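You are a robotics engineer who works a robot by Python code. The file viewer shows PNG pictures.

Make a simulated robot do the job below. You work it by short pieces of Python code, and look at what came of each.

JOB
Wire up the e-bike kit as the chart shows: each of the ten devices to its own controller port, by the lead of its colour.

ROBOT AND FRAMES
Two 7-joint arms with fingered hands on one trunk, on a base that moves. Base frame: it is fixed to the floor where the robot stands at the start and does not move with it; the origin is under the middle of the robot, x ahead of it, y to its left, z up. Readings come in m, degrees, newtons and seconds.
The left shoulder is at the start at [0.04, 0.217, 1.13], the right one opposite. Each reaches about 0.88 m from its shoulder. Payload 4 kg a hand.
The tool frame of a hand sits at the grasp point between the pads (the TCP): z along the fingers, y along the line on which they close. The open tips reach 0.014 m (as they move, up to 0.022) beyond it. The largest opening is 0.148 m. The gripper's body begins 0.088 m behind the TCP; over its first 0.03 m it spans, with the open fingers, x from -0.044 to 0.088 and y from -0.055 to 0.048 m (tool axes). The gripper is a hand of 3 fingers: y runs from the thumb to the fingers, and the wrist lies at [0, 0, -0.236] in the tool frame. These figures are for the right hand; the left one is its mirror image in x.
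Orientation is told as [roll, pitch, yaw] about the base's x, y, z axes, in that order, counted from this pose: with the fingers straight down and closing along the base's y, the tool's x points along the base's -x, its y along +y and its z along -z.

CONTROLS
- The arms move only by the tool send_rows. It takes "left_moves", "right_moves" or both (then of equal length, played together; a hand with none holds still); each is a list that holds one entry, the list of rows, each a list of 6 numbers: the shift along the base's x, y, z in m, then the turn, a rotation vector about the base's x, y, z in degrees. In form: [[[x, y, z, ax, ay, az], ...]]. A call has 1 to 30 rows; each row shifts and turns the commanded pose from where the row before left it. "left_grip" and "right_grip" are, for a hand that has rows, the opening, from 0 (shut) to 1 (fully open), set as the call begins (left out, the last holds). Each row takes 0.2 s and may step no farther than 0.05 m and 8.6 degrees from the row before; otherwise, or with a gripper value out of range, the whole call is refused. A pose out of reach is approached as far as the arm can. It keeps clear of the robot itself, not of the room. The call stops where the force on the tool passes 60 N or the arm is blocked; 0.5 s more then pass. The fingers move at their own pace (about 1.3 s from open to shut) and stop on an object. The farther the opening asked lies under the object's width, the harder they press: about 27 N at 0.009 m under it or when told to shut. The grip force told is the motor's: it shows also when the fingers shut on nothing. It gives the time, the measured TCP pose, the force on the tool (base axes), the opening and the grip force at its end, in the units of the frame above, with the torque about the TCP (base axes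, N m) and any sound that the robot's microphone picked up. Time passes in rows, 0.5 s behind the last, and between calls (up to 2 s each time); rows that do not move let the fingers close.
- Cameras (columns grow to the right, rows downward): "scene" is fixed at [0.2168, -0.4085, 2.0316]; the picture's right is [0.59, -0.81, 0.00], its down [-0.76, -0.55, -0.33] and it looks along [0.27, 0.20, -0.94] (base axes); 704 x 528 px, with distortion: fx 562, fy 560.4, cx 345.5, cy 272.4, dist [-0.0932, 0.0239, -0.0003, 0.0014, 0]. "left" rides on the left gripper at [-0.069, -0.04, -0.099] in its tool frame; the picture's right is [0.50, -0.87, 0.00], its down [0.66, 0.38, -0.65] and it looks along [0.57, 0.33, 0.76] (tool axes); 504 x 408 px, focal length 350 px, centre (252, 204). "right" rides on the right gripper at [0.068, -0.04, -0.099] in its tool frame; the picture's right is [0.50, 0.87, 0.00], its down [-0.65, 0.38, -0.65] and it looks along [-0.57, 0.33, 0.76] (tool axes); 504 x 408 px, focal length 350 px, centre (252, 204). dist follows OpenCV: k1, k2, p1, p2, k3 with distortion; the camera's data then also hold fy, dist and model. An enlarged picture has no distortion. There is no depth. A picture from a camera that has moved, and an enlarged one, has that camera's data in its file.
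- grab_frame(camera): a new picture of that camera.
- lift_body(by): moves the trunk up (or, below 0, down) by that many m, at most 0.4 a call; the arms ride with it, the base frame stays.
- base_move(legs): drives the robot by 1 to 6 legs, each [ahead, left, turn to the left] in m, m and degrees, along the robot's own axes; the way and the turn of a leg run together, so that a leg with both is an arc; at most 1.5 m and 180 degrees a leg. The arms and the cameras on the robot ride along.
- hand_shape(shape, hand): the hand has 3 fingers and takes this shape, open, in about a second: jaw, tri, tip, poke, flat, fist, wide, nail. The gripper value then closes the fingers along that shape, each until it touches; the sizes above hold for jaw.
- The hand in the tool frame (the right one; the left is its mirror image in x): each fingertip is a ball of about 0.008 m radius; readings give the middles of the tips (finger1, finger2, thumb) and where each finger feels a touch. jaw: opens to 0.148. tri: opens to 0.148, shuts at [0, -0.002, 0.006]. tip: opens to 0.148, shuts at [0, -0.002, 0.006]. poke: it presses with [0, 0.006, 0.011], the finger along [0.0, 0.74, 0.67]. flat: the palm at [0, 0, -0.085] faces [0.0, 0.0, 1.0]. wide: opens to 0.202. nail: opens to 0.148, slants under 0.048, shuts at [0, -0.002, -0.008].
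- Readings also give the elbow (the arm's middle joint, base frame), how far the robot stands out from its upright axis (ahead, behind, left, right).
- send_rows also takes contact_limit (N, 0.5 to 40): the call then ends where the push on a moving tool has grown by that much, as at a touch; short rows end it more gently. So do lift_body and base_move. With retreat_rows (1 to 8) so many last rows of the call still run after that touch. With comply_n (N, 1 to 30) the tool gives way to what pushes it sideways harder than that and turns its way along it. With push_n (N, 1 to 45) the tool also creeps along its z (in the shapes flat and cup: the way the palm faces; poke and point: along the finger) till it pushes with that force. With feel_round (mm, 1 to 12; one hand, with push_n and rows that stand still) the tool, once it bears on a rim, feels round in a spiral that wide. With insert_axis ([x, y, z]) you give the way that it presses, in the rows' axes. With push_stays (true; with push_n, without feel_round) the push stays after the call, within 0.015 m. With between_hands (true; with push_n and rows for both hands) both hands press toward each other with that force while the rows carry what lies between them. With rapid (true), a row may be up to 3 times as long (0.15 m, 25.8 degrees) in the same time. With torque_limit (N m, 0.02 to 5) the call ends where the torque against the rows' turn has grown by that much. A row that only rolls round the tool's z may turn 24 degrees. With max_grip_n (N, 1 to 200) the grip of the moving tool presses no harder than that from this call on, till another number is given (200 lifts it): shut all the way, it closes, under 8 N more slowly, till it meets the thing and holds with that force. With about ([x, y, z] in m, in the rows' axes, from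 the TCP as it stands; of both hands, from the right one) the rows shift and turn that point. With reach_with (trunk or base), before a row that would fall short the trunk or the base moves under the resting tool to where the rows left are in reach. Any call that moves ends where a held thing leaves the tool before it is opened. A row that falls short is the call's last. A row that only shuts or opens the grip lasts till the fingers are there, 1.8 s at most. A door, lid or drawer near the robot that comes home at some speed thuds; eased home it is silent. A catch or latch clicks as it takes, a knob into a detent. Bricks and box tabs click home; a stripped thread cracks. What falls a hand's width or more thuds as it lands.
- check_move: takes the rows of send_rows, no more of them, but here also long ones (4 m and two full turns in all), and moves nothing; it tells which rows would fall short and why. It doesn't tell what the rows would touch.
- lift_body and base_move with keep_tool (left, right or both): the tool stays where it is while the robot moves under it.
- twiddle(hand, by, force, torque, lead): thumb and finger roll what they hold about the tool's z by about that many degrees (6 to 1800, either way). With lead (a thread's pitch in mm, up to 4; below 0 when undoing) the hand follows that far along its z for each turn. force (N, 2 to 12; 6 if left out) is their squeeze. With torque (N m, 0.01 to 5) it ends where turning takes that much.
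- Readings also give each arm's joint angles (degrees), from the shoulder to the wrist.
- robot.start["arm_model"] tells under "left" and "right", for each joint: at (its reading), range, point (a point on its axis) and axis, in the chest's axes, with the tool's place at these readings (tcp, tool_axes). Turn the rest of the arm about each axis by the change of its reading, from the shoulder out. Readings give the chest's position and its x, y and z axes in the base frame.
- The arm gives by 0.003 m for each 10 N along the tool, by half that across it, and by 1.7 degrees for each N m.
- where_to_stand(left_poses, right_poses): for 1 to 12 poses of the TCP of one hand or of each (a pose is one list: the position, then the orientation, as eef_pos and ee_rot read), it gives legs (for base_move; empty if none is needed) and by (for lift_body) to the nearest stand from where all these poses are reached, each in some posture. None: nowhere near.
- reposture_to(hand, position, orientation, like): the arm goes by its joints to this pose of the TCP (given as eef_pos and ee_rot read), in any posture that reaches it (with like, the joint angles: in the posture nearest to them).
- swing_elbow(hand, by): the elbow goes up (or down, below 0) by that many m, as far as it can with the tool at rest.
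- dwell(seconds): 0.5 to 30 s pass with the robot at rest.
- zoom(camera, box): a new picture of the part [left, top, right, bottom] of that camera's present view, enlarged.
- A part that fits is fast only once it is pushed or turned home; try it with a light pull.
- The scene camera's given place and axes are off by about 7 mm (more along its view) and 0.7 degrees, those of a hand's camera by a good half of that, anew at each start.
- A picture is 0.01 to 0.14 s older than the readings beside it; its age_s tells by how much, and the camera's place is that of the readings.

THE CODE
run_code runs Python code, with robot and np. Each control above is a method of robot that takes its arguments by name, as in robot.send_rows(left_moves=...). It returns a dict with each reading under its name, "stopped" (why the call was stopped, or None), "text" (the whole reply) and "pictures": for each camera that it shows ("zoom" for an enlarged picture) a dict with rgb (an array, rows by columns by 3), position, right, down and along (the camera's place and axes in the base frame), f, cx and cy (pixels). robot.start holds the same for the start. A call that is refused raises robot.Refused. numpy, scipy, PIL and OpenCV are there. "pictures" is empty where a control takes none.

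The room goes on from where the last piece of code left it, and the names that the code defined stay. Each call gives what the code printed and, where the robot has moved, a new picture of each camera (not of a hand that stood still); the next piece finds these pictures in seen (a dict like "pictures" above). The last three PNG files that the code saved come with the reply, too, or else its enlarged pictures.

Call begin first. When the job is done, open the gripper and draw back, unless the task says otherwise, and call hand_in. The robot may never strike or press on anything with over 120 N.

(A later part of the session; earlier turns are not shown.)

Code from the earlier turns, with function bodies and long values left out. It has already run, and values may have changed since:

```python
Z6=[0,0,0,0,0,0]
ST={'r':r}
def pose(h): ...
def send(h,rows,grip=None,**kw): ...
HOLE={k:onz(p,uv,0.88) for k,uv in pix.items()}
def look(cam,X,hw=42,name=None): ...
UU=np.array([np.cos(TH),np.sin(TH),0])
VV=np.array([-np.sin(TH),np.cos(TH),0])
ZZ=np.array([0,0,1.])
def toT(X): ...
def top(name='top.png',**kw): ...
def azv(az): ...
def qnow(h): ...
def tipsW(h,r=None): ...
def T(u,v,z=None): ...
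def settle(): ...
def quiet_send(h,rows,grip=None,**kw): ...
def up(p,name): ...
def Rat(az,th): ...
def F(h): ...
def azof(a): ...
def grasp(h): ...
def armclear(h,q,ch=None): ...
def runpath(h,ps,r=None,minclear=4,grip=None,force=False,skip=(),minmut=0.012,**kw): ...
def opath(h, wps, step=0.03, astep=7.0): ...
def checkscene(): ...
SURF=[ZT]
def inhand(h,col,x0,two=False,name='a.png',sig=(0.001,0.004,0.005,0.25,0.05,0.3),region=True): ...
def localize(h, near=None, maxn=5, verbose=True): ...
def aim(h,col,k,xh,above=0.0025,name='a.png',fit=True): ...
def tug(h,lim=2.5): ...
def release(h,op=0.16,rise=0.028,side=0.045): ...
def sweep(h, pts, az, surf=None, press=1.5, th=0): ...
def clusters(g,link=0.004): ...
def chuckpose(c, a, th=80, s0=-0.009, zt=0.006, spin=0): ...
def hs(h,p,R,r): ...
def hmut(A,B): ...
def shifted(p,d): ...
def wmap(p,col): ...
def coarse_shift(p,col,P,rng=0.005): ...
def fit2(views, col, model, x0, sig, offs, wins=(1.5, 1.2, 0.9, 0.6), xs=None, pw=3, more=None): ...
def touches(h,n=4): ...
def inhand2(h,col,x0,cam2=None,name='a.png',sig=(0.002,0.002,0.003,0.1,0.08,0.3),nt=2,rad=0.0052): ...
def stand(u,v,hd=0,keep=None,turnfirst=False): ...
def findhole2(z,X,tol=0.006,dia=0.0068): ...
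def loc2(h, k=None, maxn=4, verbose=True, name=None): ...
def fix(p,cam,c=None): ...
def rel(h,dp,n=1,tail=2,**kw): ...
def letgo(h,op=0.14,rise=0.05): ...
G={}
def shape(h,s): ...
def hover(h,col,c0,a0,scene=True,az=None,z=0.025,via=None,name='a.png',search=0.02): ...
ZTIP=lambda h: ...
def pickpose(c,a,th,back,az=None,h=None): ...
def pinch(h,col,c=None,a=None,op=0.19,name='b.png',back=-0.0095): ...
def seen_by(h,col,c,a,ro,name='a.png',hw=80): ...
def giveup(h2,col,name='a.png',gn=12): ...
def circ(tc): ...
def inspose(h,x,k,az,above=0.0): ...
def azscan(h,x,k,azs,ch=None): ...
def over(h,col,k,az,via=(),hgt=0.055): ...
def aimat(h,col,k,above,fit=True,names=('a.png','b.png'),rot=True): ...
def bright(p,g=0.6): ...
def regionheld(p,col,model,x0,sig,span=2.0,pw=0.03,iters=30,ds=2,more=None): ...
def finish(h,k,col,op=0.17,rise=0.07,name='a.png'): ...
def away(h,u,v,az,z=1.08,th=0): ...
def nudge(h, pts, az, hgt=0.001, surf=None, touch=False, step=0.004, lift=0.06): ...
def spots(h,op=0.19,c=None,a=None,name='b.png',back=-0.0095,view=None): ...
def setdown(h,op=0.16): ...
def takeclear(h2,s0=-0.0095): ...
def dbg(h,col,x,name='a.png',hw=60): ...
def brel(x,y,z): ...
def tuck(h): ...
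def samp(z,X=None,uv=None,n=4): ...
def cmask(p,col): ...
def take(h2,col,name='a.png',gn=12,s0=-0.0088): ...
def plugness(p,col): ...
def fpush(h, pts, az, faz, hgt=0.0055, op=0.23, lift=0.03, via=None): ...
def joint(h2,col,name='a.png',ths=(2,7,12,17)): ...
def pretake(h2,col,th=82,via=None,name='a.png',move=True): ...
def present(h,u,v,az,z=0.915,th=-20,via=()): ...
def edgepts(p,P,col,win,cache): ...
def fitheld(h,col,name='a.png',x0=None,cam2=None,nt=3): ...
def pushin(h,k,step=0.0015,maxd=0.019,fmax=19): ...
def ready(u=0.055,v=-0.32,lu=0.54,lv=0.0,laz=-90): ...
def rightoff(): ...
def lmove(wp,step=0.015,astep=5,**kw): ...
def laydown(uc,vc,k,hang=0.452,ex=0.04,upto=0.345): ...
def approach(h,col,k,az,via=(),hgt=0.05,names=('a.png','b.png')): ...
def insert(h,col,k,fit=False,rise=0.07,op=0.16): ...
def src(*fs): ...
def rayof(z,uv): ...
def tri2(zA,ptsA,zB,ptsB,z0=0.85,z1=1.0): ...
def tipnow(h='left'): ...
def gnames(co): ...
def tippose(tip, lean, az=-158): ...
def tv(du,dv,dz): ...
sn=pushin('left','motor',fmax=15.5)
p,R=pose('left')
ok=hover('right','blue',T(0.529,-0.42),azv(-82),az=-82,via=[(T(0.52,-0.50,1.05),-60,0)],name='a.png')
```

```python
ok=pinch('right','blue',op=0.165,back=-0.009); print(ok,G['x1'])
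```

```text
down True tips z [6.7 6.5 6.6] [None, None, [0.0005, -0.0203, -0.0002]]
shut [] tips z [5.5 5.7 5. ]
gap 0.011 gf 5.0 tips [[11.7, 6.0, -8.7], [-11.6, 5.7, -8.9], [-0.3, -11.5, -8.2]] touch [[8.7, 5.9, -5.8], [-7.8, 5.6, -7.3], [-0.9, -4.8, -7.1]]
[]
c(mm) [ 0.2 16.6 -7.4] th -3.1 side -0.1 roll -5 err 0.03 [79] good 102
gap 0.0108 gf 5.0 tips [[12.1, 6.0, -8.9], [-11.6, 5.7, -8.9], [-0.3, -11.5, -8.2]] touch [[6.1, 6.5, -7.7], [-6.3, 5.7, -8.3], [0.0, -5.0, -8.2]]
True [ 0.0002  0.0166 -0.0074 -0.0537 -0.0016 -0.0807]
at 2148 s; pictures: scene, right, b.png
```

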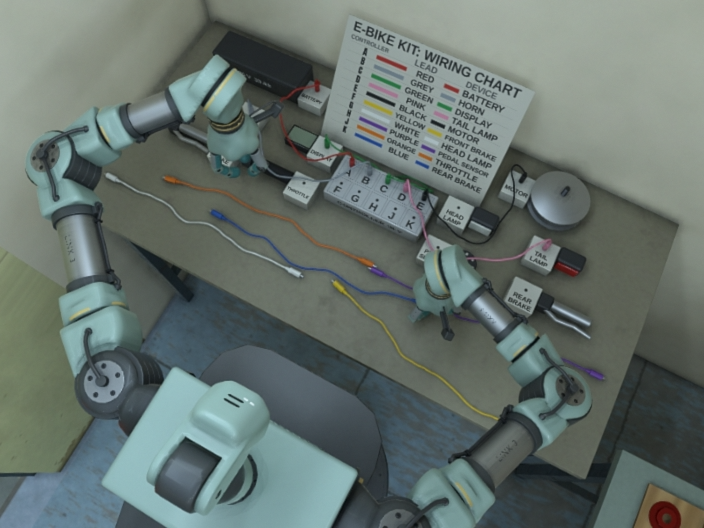

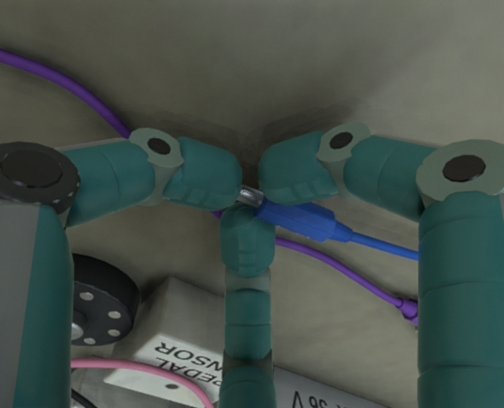

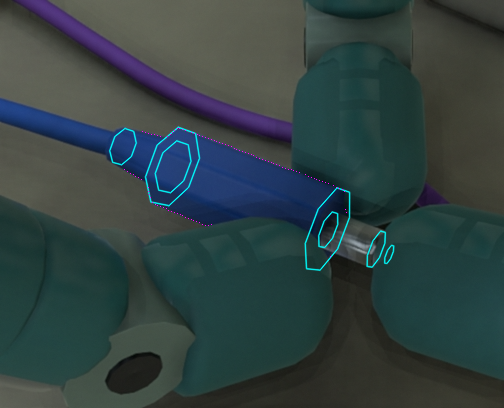

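```python
ok=present('right',0.49,-0.44,-90)
if ok: ok=pretake('left','blue',via=[(T(0.51,-0.20,1.06),-90,35)])
print(ok)
```

```text
(np.float64(23.0), array([  89.5568,   42.5829, -109.9678,  113.0401, -107.3232,   61.5989,  141.2895]), (174, 'pedal', 5))
present True [ 0.4 -0.3 -0.4] [  57.   41.  -64.  114. -135.  101.  124.] (165, 'table', 2)
gap 0.0112 gf 5.0 tips [[12.5, 6.0, -8.3], [-11.6, 5.7, -8.9], [-0.3, -11.5, -8.2]] touch [[5.9, 5.7, -7.8], [-7.3, 5.9, -8.4], [0.0, -4.5, -7.9]]
(np.float64(30.4), array([  80.8765,   31.2186, -113.5156,  105.4644,  -21.7935,   10.4392,  -93.9355]), (138, 'table', 5))
joint c(mm) [-0.1 17.  -6.6] th -2.9 side -1.2 roll -3 err 0.06 [85, 51] good 199 off [ 0.9 -1.3 -0.2]
clearances [9.8, 5.4, 4.8, 4.5] (np.float64(3.2), 'f1_0.5', 'f1_0') (np.float64(2.1), 'f1_0', 'f1_0')
arm (56, 'table', 2) [  36.   24.  -46.  106. -115.   68.  -59.]
True
at 2160 s; pictures: scene, right, left, a.png
```

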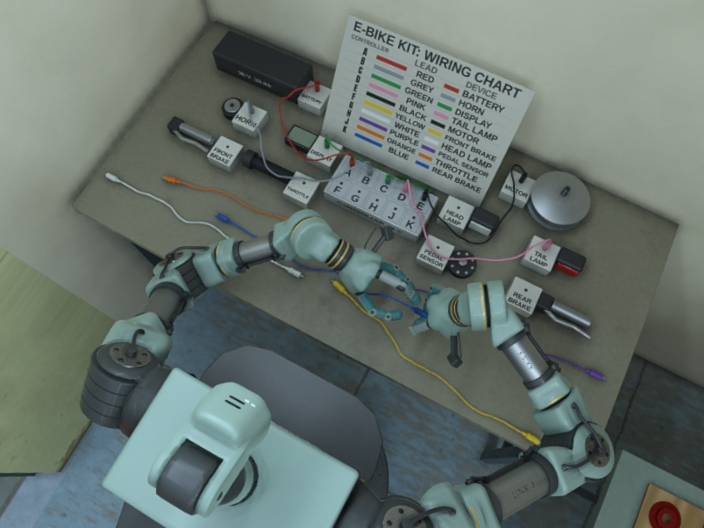

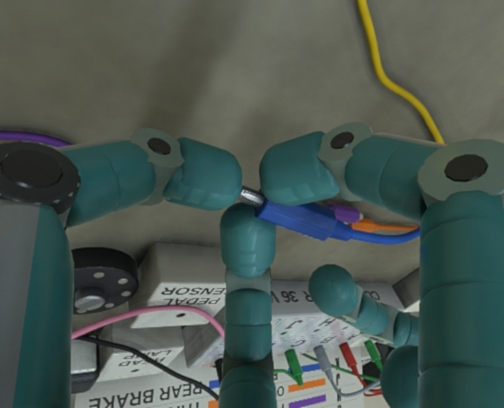

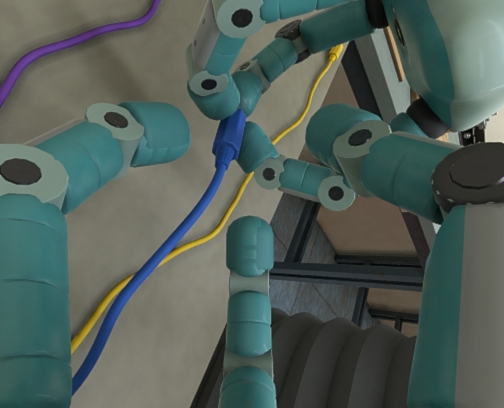

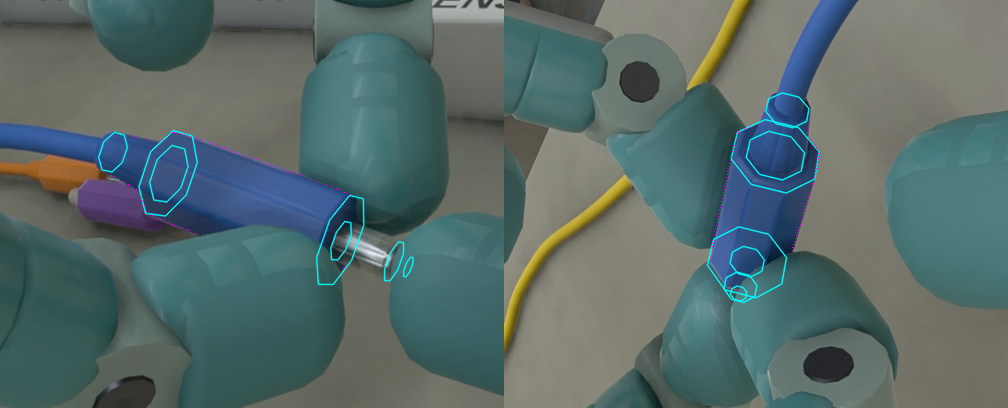

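```python
ok=take('left','blue',s0=-0.009); print(ok)
if ok: print(rightoff())
```

```text
gap 0.0086 gf 5.3 tips [[-10.7, 6.2, 6.5], [10.8, 6.9, 6.2], [-0.1, -11.0, 5.1]] touch [[-5.7, 2.7, 6.3], [5.9, 4.8, 5.9], [0.8, -5.8, 5.8]]
[-0.5 -0.4  0.2] [ 0.5  0.4 -0.1]
gap 0.0081 gf 11.7 tips [[-10.7, 5.8, 6.1], [10.8, 6.9, 6.2], [0.2, -11.1, 4.5]] touch [[-6.8, 3.1, 6.2], [6.5, 3.9, 5.8], [0.4, -6.5, 5.7]]
c(mm) [-0.1  0.2 15.6] th 83.5 side 0.9 roll 42 tip [ 0.3 -2.4 39. ] err 0.07 [69] good 66 grip at -9.5
True
tuck True [ 0.3103 -0.8136  1.3308] (400, 'table', 0)
True
at 2180 s; pictures: scene, right, left, a.png
```

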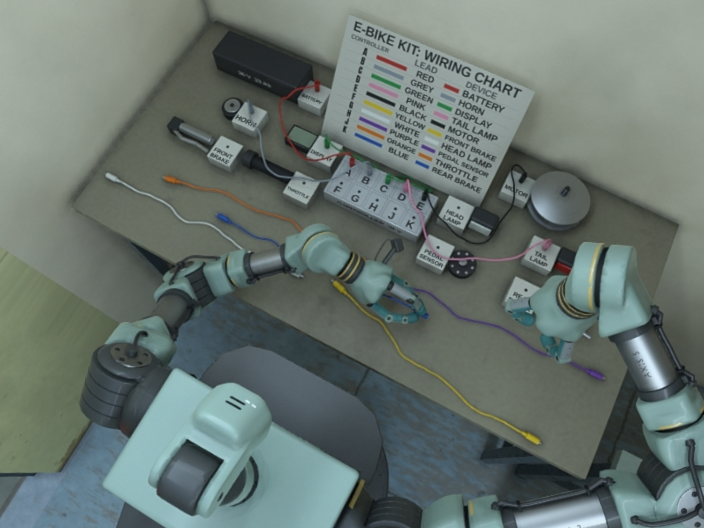

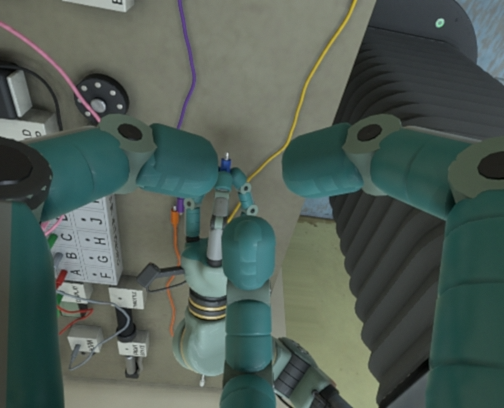

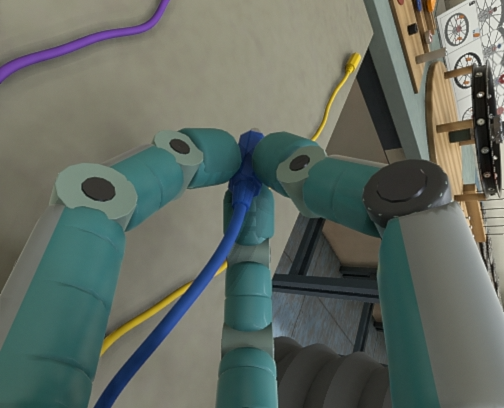

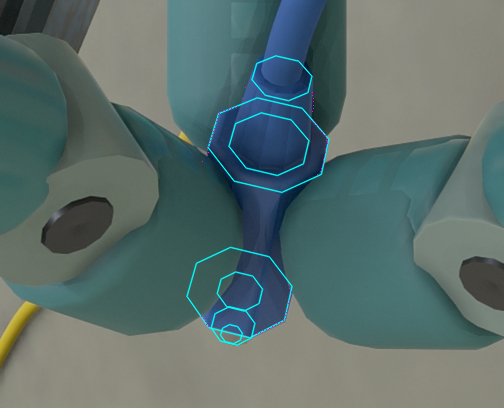

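```python
ok=lmove([(T(0.49,-0.38,1.02),-90,45),(T(0.50,-0.24,1.17),-80,5),(T(0.50,-0.05,1.28),-60,0)],contact_limit=None) if False else lmove([(T(0.49,-0.38,1.02),-90,45),(T(0.50,-0.24,1.17),-80,5),(T(0.50,-0.05,1.28),-60,0)])
if ok: ok=lmove([(T(0.52,0.05,1.31),-50,0),(T(0.52,0.06,1.345),-50,0),(T(0.52,0.06,1.40),-50,0)],step=0.006)
grasp('left')
```

```text
lmove True sim 23.5 (63, 'table', 2) | F [ 0.2  0.2 -0.3] [ 126.   45.  -92.   93. -120.  145.  -65.] (216, 'lwall', 2)
lmove True sim 12.3 (207, 'lwall', 2) | F [-0.1  0.  -0.4] [ 149.   35. -129.   56. -120.  156. -104.] (261, 'lwall', 2)
gap 0.0089 gf 11.8 tips [[-10.0, 5.8, 6.5], [10.6, 5.9, 5.8], [0.2, -11.1, 4.5]] touch [[-6.7, 2.4, 5.5], [5.7, 4.5, 6.0], [0.4, -6.3, 5.6]]
at 2198 s; pictures: scene, left
```

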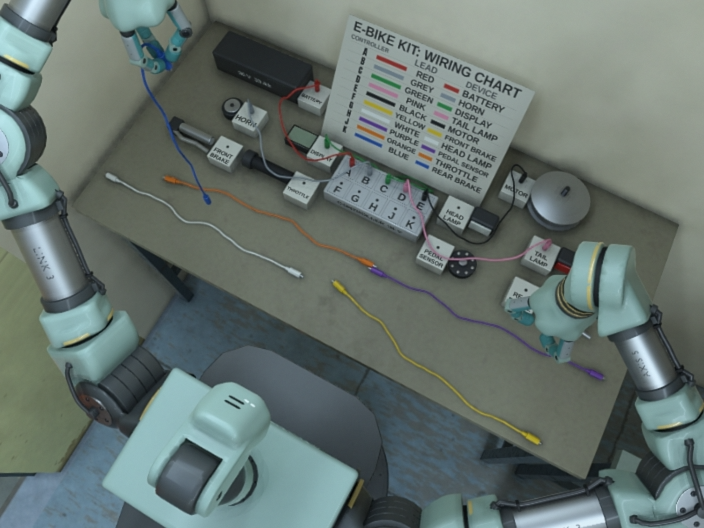

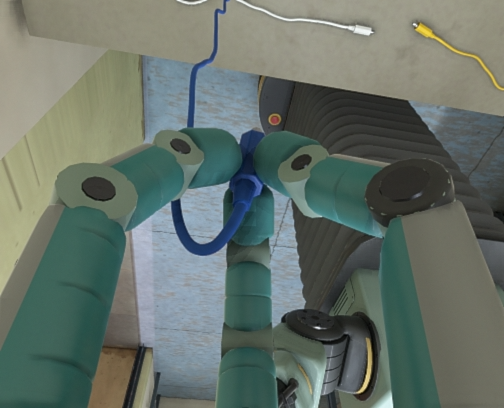

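```python
ok=lmove([(T(0.50,-0.25,1.39),0,0)],step=0.012)
if ok:
    stand(0.07,-0.46,-38,keep='left')
    azscan('left',G['xh'],'K',range(0,121,15))
    print(toT(pose('right')[0]),armclear('right',qnow('right')))
```

```text
lmove True sim 11.7 (268, 'lwall', 2) | F [ 0.1 -0.1 -0.6] [ 137.   13.  -97.   66. -106.  145.    0.] (401, 'lwall', 2)
['cut short: leg 2']
base [  0.063  -0.461 -20.7  ]
0 [(-3.6, 'plug_E', 'th_1')] [(np.float64(0.4), [96.0, 45.0, -120.0, 76.0, -99.0, 86.0, 22.0], (157, 'chart'))]
15 [(-0.8, 'plug_E', 'th_1.5')] [(np.float64(0.4), [96.0, 46.0, -120.0, 76.0, -98.0, 84.0, 36.0], (157, 'chart'))]
30 [(8.9, 'plug_E', 'th_1.5')] [(np.float64(0.4), [98.0, 46.0, -123.0, 76.0, -94.0, 81.0, 51.0], (157, 'plug_E'))]
45 [(7.5, 'plug_D', 'th_1.5')] [(np.float64(0.4), [96.0, 48.0, -119.0, 78.0, -96.0, 81.0, 67.0], (158, 'plug_E'))]
60 [(12.6, 'plug_D', 'th_1.5')] [(np.float64(0.4), [97.0, 49.0, -120.0, 80.0, -95.0, 78.0, 83.0], (159, 'plug_D'))]
75 [(16.2, 'plug_E', 'f1_1')] [(np.float64(0.4), [98.0, 50.0, -121.0, 82.0, -95.0, 75.0, 100.0], (160, 'plug_D'))]
90 [(7.9, 'plug_E', 'f1_1')] [(np.float64(0.3), [99.0, 51.0, -122.0, 84.0, -96.0, 73.0, 117.0], (161, 'plug_D'))]
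105 [(1.8, 'plug_E', 'f1_1')] [(np.float64(0.3), [99.0, 52.0, -123.0, 86.0, -97.0, 70.0, 135.0], (162, 'plug_D'))]
120 [(0.9, 'plug_E', 'f1_1')] [(np.float64(1.3), [87.0, 55.0, -102.0, 88.0, -113.0, 82.0, 150.0], (164, 'plug_D'))]
[ 0.3723 -0.8813  1.1784] (449, 'table', 0)
at 2212 s; pictures: scene, right, left
```

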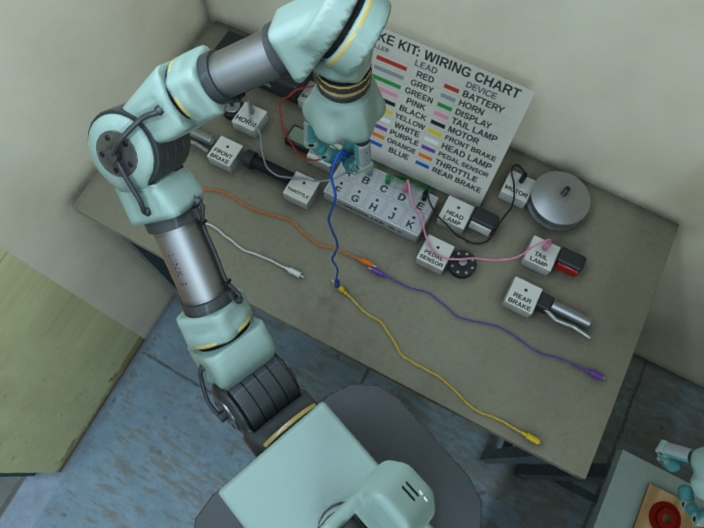

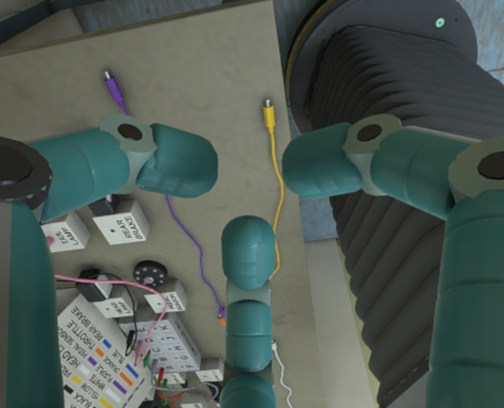

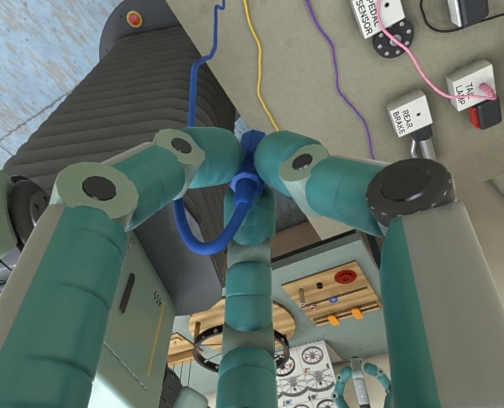

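```python
ok=lmove([(T(0.48,-0.55,1.385),55,0)],step=0.012)
if ok:
    stand(0.07,-0.48,-35,keep='left')
    ok=laydown(0.465,-0.665,'K'); print(ok)
top('top.png')
```

```text
lmove True sim 6.3 (416, 'table', 0) | F [ 0.   0.1 -0.5] [ 137.   16.  -92.   75. -105.  143.   85.] (415, 'table', 0)
base [  0.072  -0.484 -35.   ]
distance 0.416 heading 57
lmove True sim 20.8 (401, 'table', 0) | F [-0.1 -0.  -0.5] [ 134.   16.  -92.   78. -102.  138.  105.] (404, 'table', 0)
lmove True sim 23.1 (278, 'bwall', 5) | F [ 0.  -0.3 -0.3] [ 117.   72. -104.  107. -114.  117.   86.] (282, 'bwall', 5)
True
at 2242 s; pictures: scene, right, left, top.png
```

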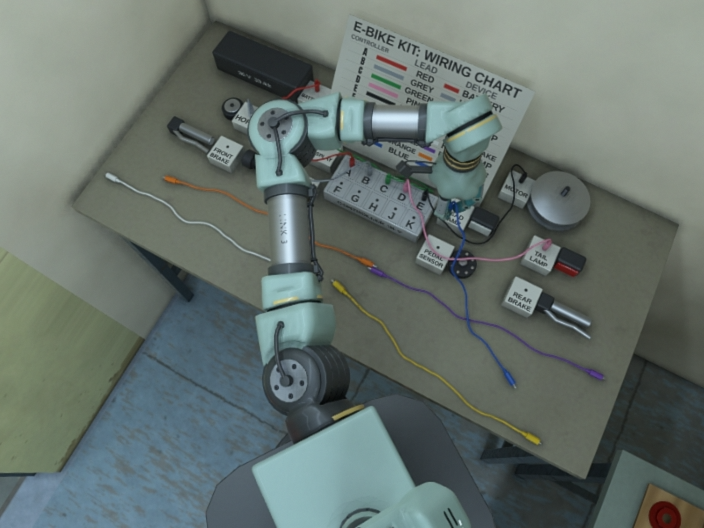

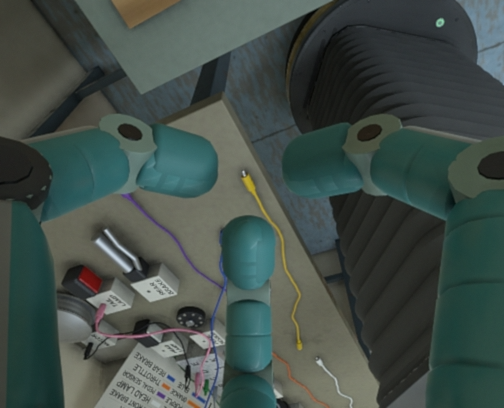

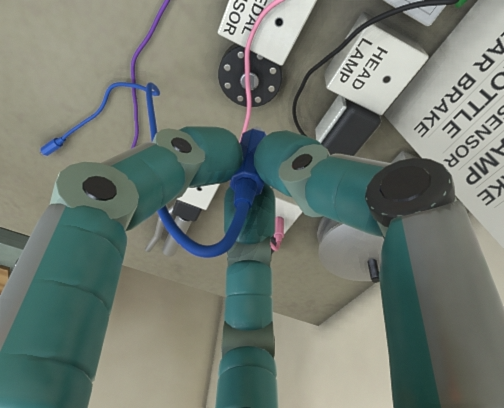

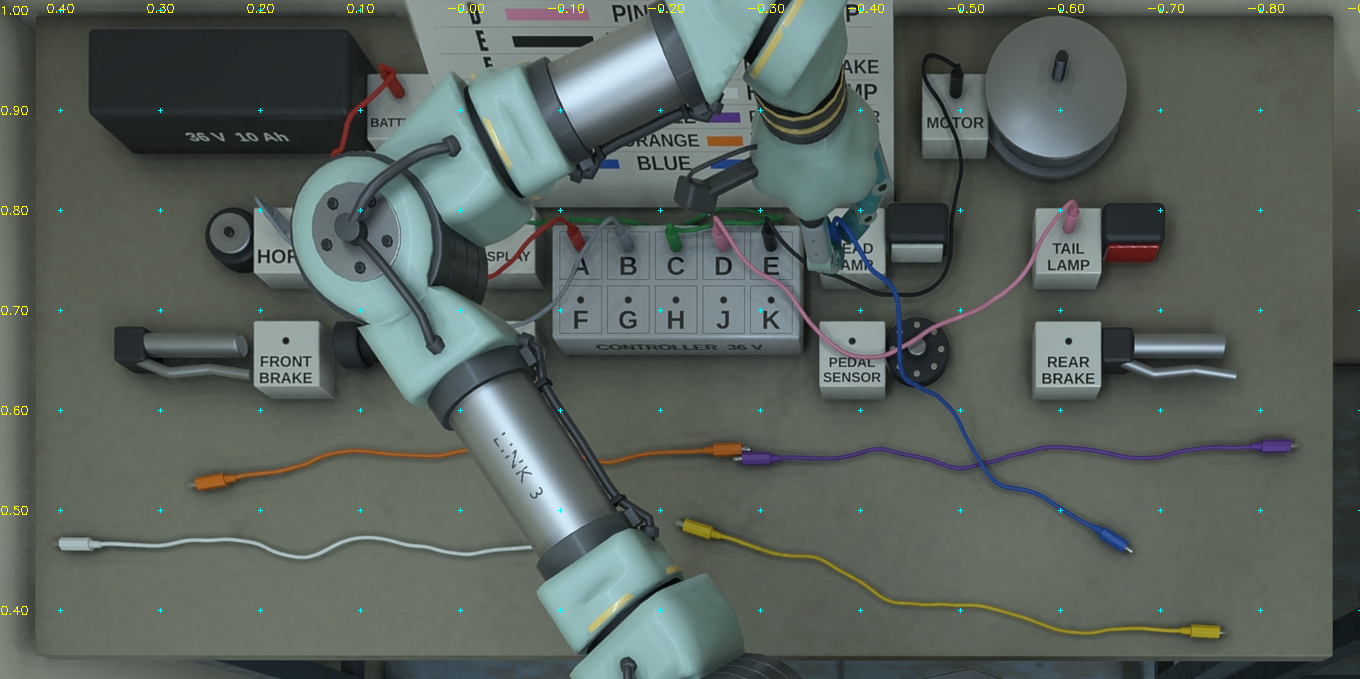

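```python
ok=approach('left','blue','K',70); print(ok,ST['good'])
up(look('left',HOLE['K'],130),'c.png')
```

```text
(np.float64(26.8), array([ 110.9334,   78.6387, -120.2315,   97.0838, -108.6288,   92.4201,   93.3704]), (200, 'chart', 5))
arm (201, 'chart', 5) [ 100.   80. -106.   97. -112.   96.   92.]
loc [ 1.3 -0.7  0.4] [('K', [1.4, -0.8], 6.6, 60), ('J', [1.5, -0.5], 6.6, 59), ('pedal', [1.0, -1.1], 6.6, 60)]
tip-hole [ 2.1  0.4 49.5] lean [-0.3 -0.4]
c(mm) [-0.  -0.5 15.7] th 84.1 side 1.4 roll -2 tip [ 0.6 -2.9 39.1] err 0.06 [72] good 72 grip at -9.8
True 72
at 2253 s; pictures: scene, left, b.png, a.png, c.png
```

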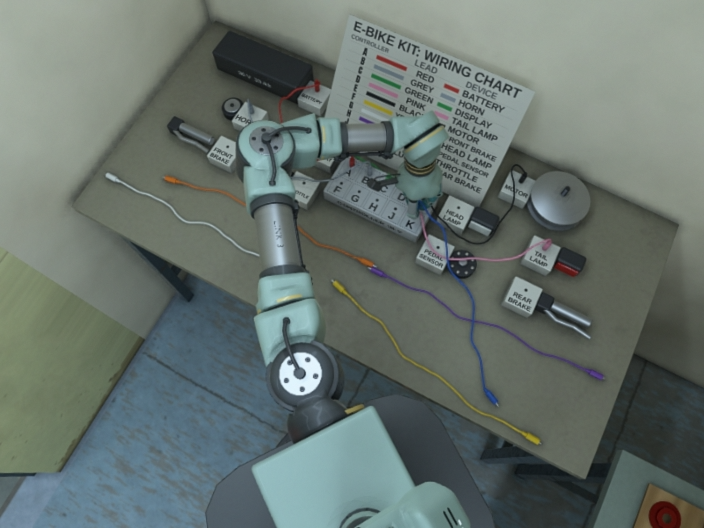

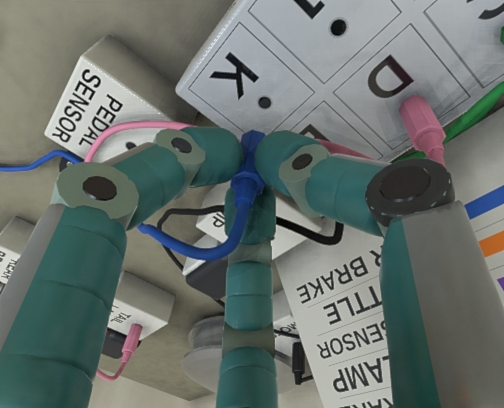

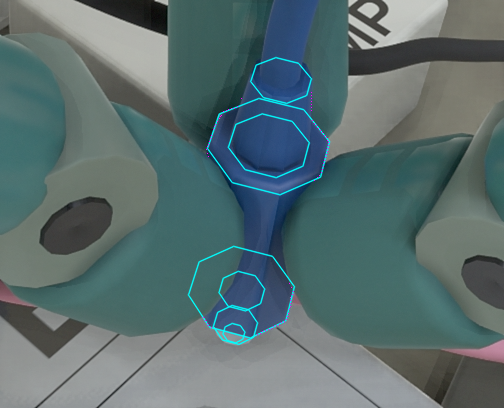

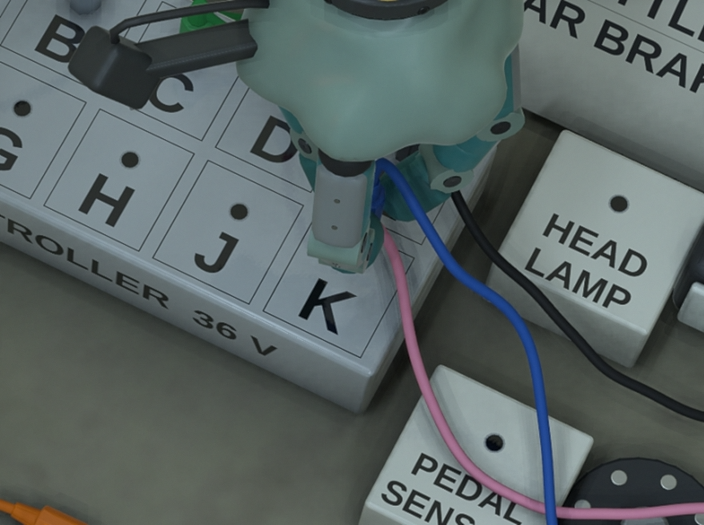

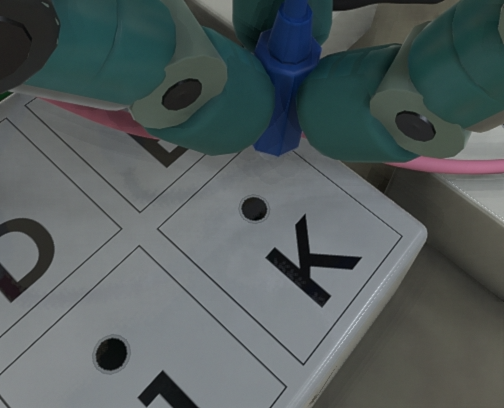

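```python
print(insert('left','blue','K',op=0.15))
```

```text
loc [1.  0.  0.6] [('K', [1.2, -0.2], 6.6, 60), ('J', [1.3, 0.2], 6.6, 60), ('pedal', [0.9, -0.8], 6.6, 38)]
tip-hole [-0.1 -2.  23.3] lean [ 0.4 -0.8]
1.6:0.2(0.2,-0.1) 0.1:0.2(-0.1,-0.2) -1.5:-0.4(0.1,-0.3) -2.9:0.5(-0.6,0.3) -3.7:2.6(1.0,-0.5) -4.7:4.2(0.4,-0.3) -6.0:5.0(0.4,-0.1) -7.1:6.5(-0.3,-0.3) -8.4:6.9(-0.2,-0.0) -9.3:9.1(-0.3,0.6) -10.5:10.2(-0.1,0.2) -11.4:11.9(-0.4,0.6) -13.6:9.6(-0.2,0.7) SNAP
pull -2.2 N after 3 mm []
let go None [] [-0.1 -0.4  0.8]
True
at 2273 s; pictures: scene, left, a.png
```

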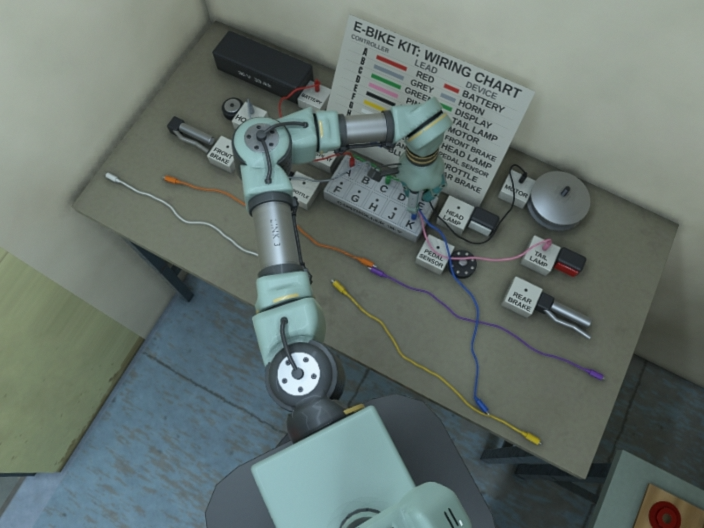

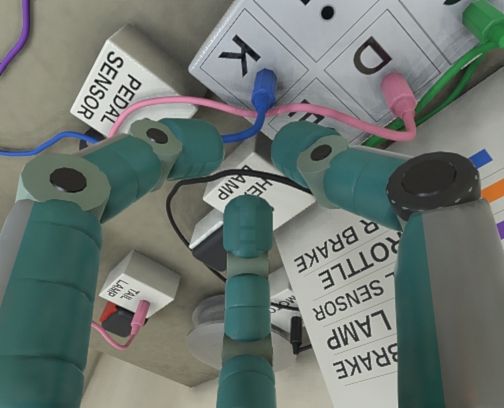

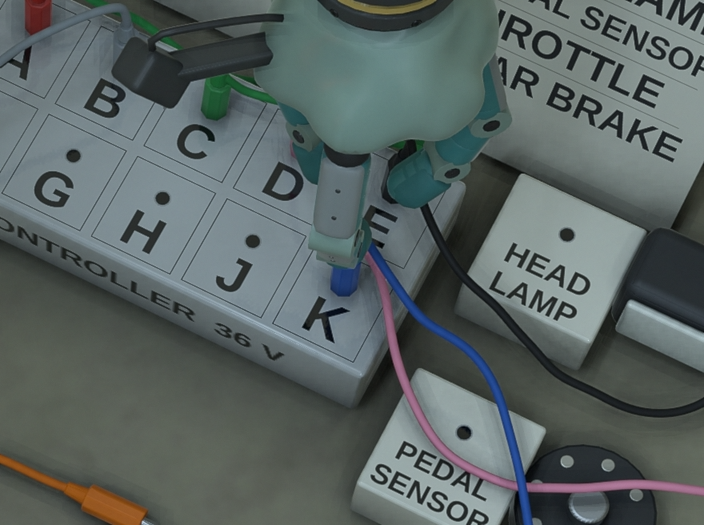

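```python
ok=away('left',0.56,-0.22,-20,z=1.10); print(ok)
if ok:
    ok=away('left',0.54,-0.15,-90,z=1.10); stand(0.055,-0.45,-5,keep='left')
top('top.png'); look('scene',T(0.40,-0.62),50,'a.png')
```

```text
True
base [ 0.058 -0.449 -4.8  ]
at 2287 s; pictures: scene, right, left, top.png, a.png
```

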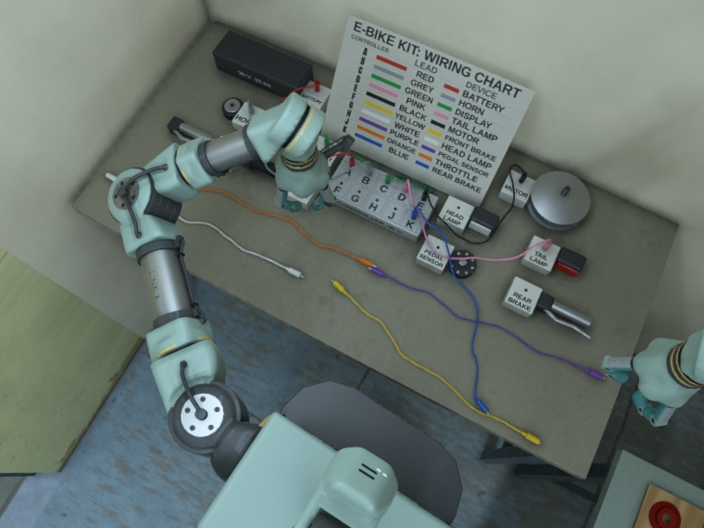

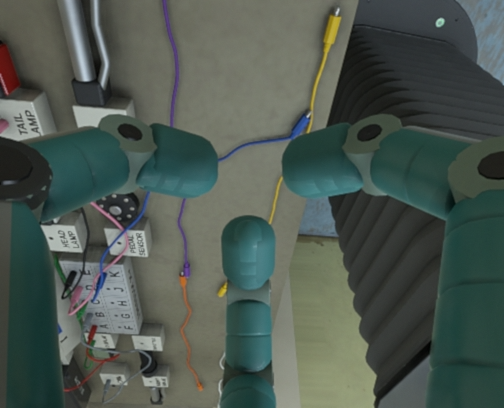

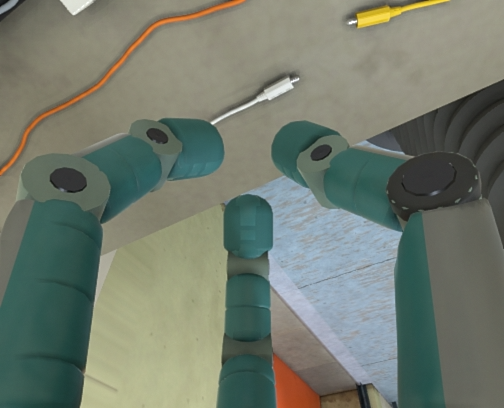

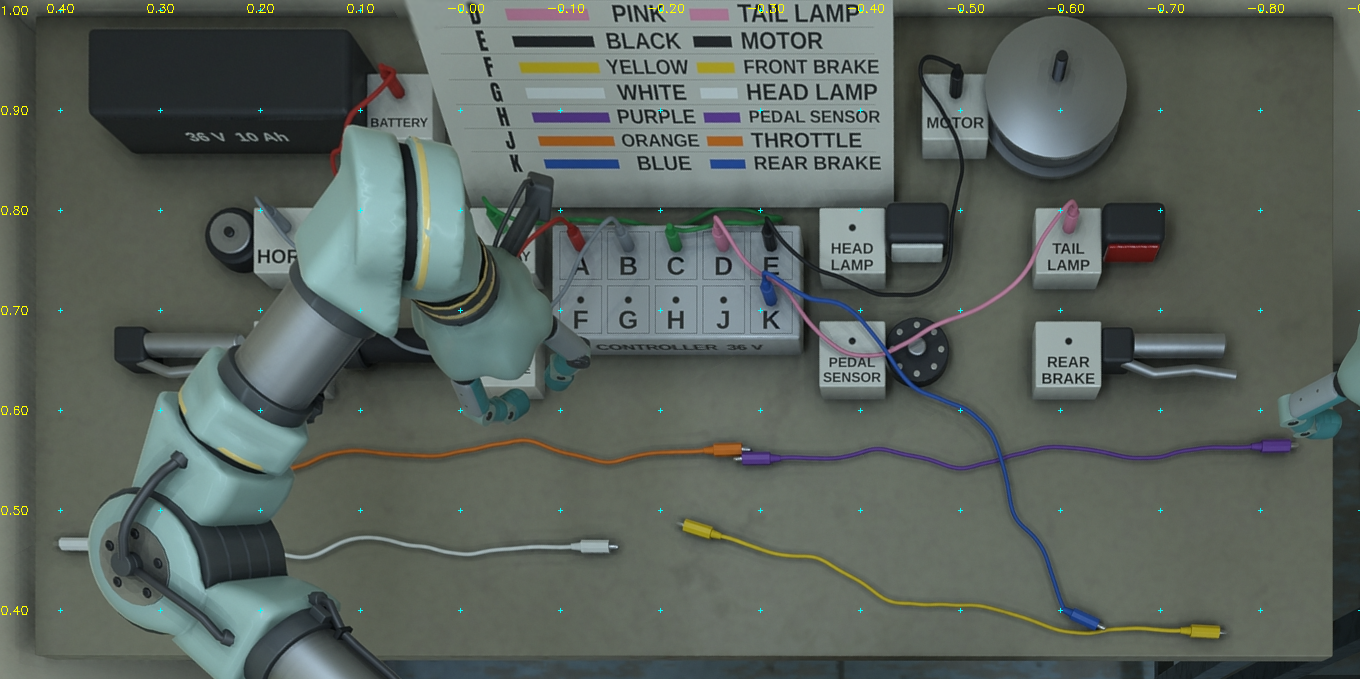

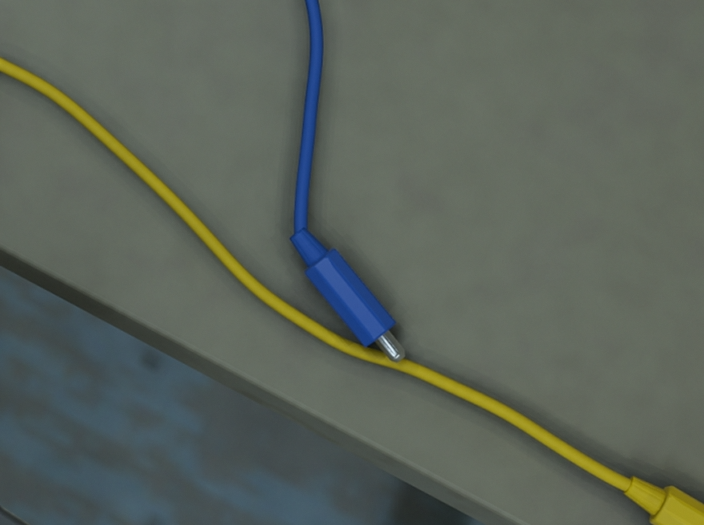

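```python
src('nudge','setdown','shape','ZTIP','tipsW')
shape('right','tri')
ok=hover('right','blue',T(0.39,-0.622),azv(-122),az=-110,via=[(T(0.45,-0.66,1.05),-60,0)],name='a.png'); print(ok,toT(G['c']),azof(G['a']),SURF)
```

```text
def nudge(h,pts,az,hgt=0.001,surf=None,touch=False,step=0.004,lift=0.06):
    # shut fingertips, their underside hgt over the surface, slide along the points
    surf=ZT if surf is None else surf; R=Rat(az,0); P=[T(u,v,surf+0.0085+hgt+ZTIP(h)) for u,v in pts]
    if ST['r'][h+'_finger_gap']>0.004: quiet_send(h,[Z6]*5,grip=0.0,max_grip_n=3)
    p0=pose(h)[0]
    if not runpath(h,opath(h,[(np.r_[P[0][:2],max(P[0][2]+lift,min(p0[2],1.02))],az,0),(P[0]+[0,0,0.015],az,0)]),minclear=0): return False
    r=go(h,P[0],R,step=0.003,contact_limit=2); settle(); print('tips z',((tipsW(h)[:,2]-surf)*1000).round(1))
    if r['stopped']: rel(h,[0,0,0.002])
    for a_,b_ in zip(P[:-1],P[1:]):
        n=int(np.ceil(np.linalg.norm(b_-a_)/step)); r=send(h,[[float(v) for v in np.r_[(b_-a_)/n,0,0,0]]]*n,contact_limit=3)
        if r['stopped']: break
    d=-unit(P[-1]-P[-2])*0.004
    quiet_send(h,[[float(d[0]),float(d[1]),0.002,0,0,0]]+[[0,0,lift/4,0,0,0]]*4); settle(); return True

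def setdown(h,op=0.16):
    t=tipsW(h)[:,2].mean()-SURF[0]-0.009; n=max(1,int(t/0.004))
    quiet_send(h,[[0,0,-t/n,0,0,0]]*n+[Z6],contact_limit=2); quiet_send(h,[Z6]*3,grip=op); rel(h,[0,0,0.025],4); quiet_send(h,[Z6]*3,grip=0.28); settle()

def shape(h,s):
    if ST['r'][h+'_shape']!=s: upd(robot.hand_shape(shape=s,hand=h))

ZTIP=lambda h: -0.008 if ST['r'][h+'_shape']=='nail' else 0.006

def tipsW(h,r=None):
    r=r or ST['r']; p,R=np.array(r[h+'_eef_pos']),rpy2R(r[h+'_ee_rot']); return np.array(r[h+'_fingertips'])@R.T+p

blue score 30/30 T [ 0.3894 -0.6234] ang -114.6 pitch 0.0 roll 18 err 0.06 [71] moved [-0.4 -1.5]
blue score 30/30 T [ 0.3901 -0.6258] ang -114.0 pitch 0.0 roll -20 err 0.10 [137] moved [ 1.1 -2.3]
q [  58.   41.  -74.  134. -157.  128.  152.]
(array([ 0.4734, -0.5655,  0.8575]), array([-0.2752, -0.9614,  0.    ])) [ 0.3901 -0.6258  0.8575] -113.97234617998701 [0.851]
at 2296 s; pictures: scene, right, a.png
```

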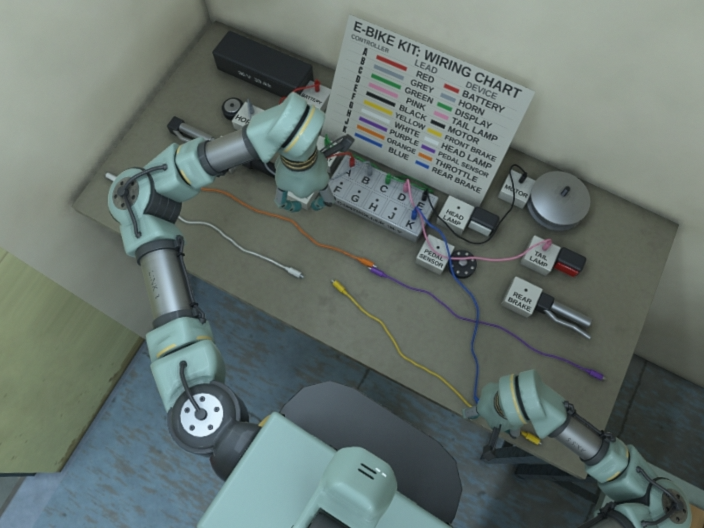

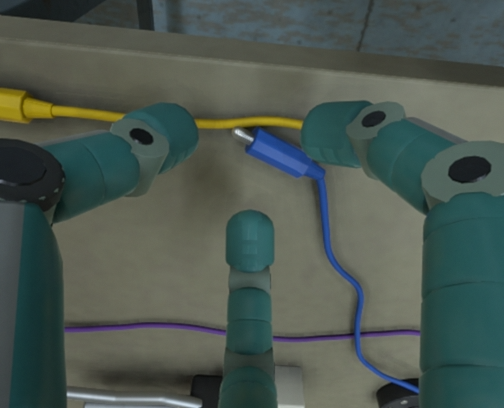

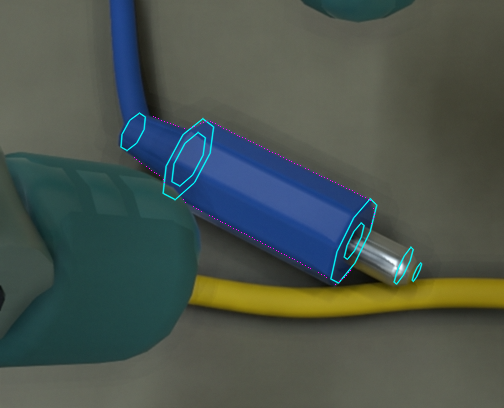

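```python
def straddle(h,c,a,dv,daz=0,s=-0.002,th=20,fz=0.9):
    quiet_send(h,[Z6]*5,grip=0.065,max_grip_n=5); settle()
    tp=np.array(ST['r'][h+'_fingertips']); mid=(tp[0]+tp[1])/2; print('side tips',(tp*1000).round(1).tolist())
    R=Rat(azof(a),th); p=np.r_[(c+a*s)[:2],SURF[0]+0.008+0.0067]-R@mid
    if not runpath(h,opath(h,[(p+ZZ*0.025,azof(a),th),(p+ZZ*0.006,azof(a),th)],step=0.006),minclear=0,contact_limit=2): return False
    for i in range(10):
        quiet_send(h,[[0,0,-0.001,0,0,0],Z6,Z6]); f=F(h)
        if f[2]>fz: break
    print('down',f.round(1),((tipsW(h)[:,2]-SURF[0]-0.008)*1000).round(1)); grasp(h)
    if f[2]<=fz: return False
    n=int(np.ceil(np.linalg.norm(dv)/0.004))
    r=send(h,[[float(x_) for x_ in np.r_[dv/n,0,0,daz/n]]]*n+[Z6],contact_limit=3); print(F(h).round(1))
    rel(h,[0,0,0.025],5); quiet_send(h,[Z6]*3,grip=0.28); settle(); return True
ok=straddle('right',G['c'],G['a'],UU*0.052-VV*0.04); print(ok)
look('scene',T(0.43,-0.65),60,'a.png')
```

```text
side tips [[11.1, 6.1, 4.3], [-11.0, 6.5, 6.4], [-0.2, -12.2, 4.8]]
down [0.1 0.2 1. ] [ 5.4  5.3 12.3]
gap 0.011 gf 0.0 tips [[10.9, 5.6, 6.0], [-12.0, 6.3, 5.8], [0.0, -12.4, 5.2]] touch [[5.7, 7.9, 9.4], None, None]
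[-0.3 -0.5  1.5]
True
at 2314 s; pictures: scene, right, a.png
```

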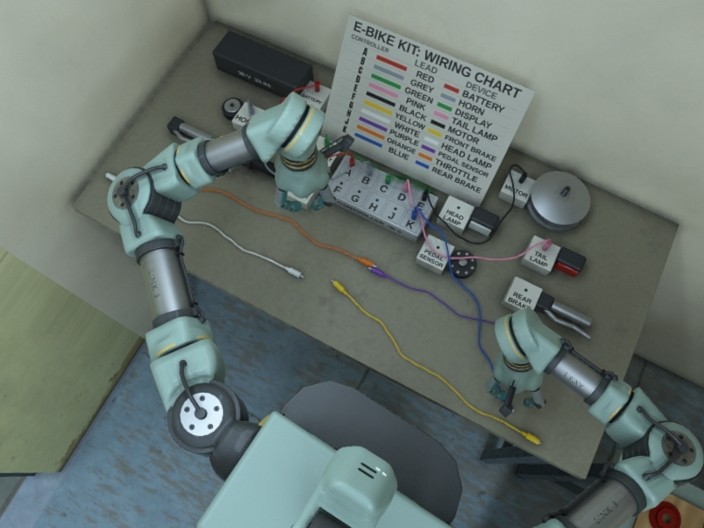

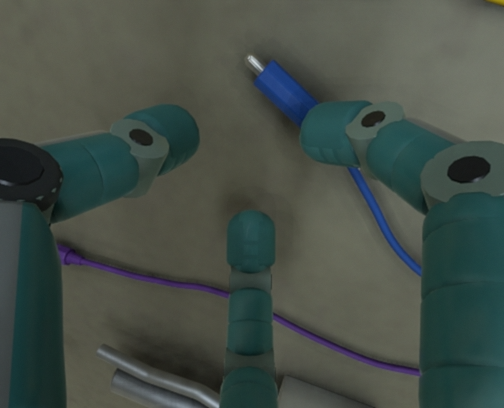

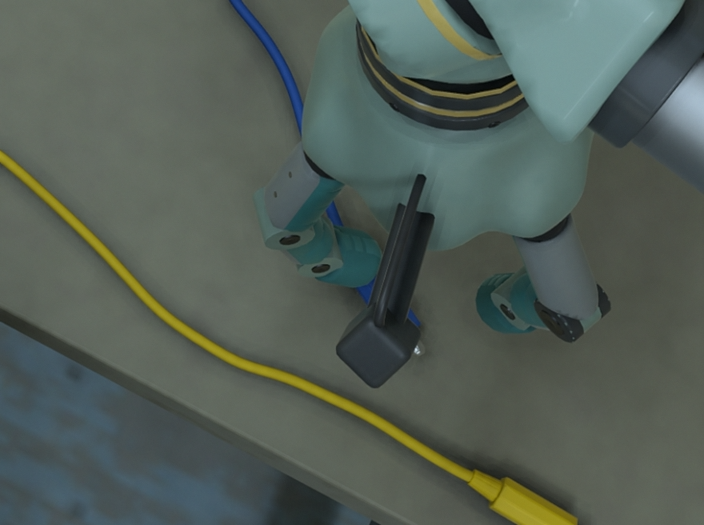

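```python
p,R=pose('right')
runpath('right',opath('right',[(p+ZZ*0.05,-114,0)]))
shape('right','nail')
ok=hover('right','blue',T(0.425,-0.662),azv(-122),scene=False,az=-120,name='a.png'); print(toT(G['c']),azof(G['a']))
spots('right',0.165,back=-0.009)
```

```text
blue score 29/30 T [ 0.4196 -0.6676] ang -120.8 pitch -0.0 roll -2 err 0.04 [146] moved [-4.6 -6.3]
q [  62.   47.  -79.  126. -149.  114.  157.]
[ 0.4196 -0.6676  0.857 ] -120.7935454648936
at 2322 s; pictures: scene, right, a.png, b.png
```

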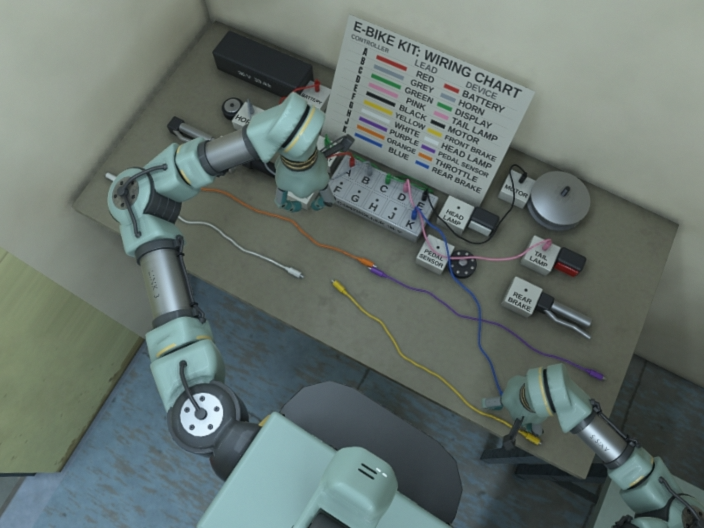

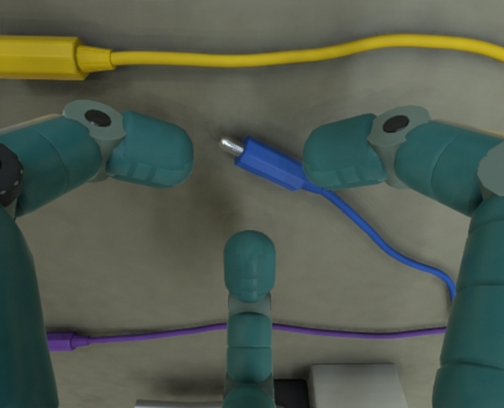

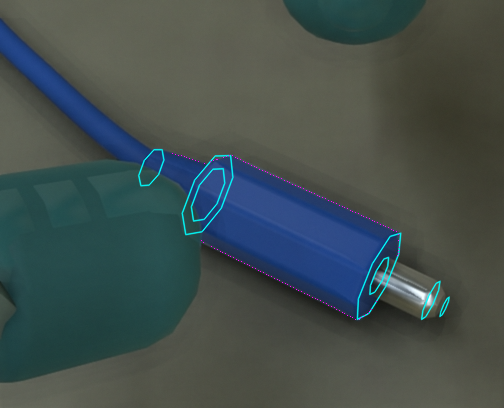

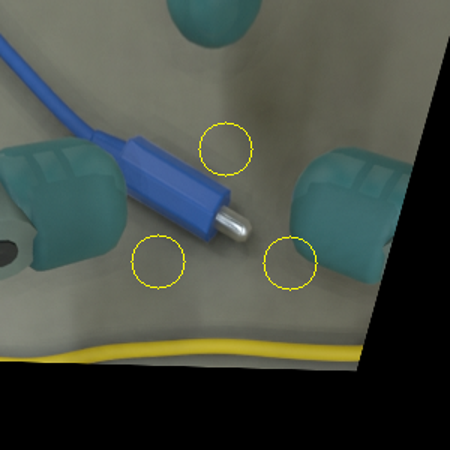

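```python
ok=pinch('right','blue',op=0.165,back=-0.009); print(ok,G['x1'])
```

```text
down True tips z [7.9 8.  7.4] [None, None, [-0.0002, -0.0196, 0.0006]]
shut [] tips z [7.3 7.  6.5]
gap 0.0131 gf 4.9 tips [[11.5, 5.7, -9.3], [-12.6, 5.7, -9.0], [-0.5, -13.5, -8.5]] touch [[7.4, 6.6, -6.6], [-7.1, 6.1, -7.4], [0.9, -8.0, -7.2]]
[]
c(mm) [-1.3 14.8 -7.1] th 0.2 side 2.7 roll -4 err 0.06 [73] good 105
gap 0.0124 gf 4.6 tips [[12.1, 7.4, -8.4], [-12.9, 6.0, -8.0], [0.1, -14.2, -9.5]] touch [[6.1, 7.1, -7.5], [-6.8, 6.5, -7.5], [1.0, -7.2, -6.9]]
True [-0.0013  0.0148 -0.0071  0.0037  0.0467 -0.0681]
at 2333 s; pictures: scene, right, b.png
```

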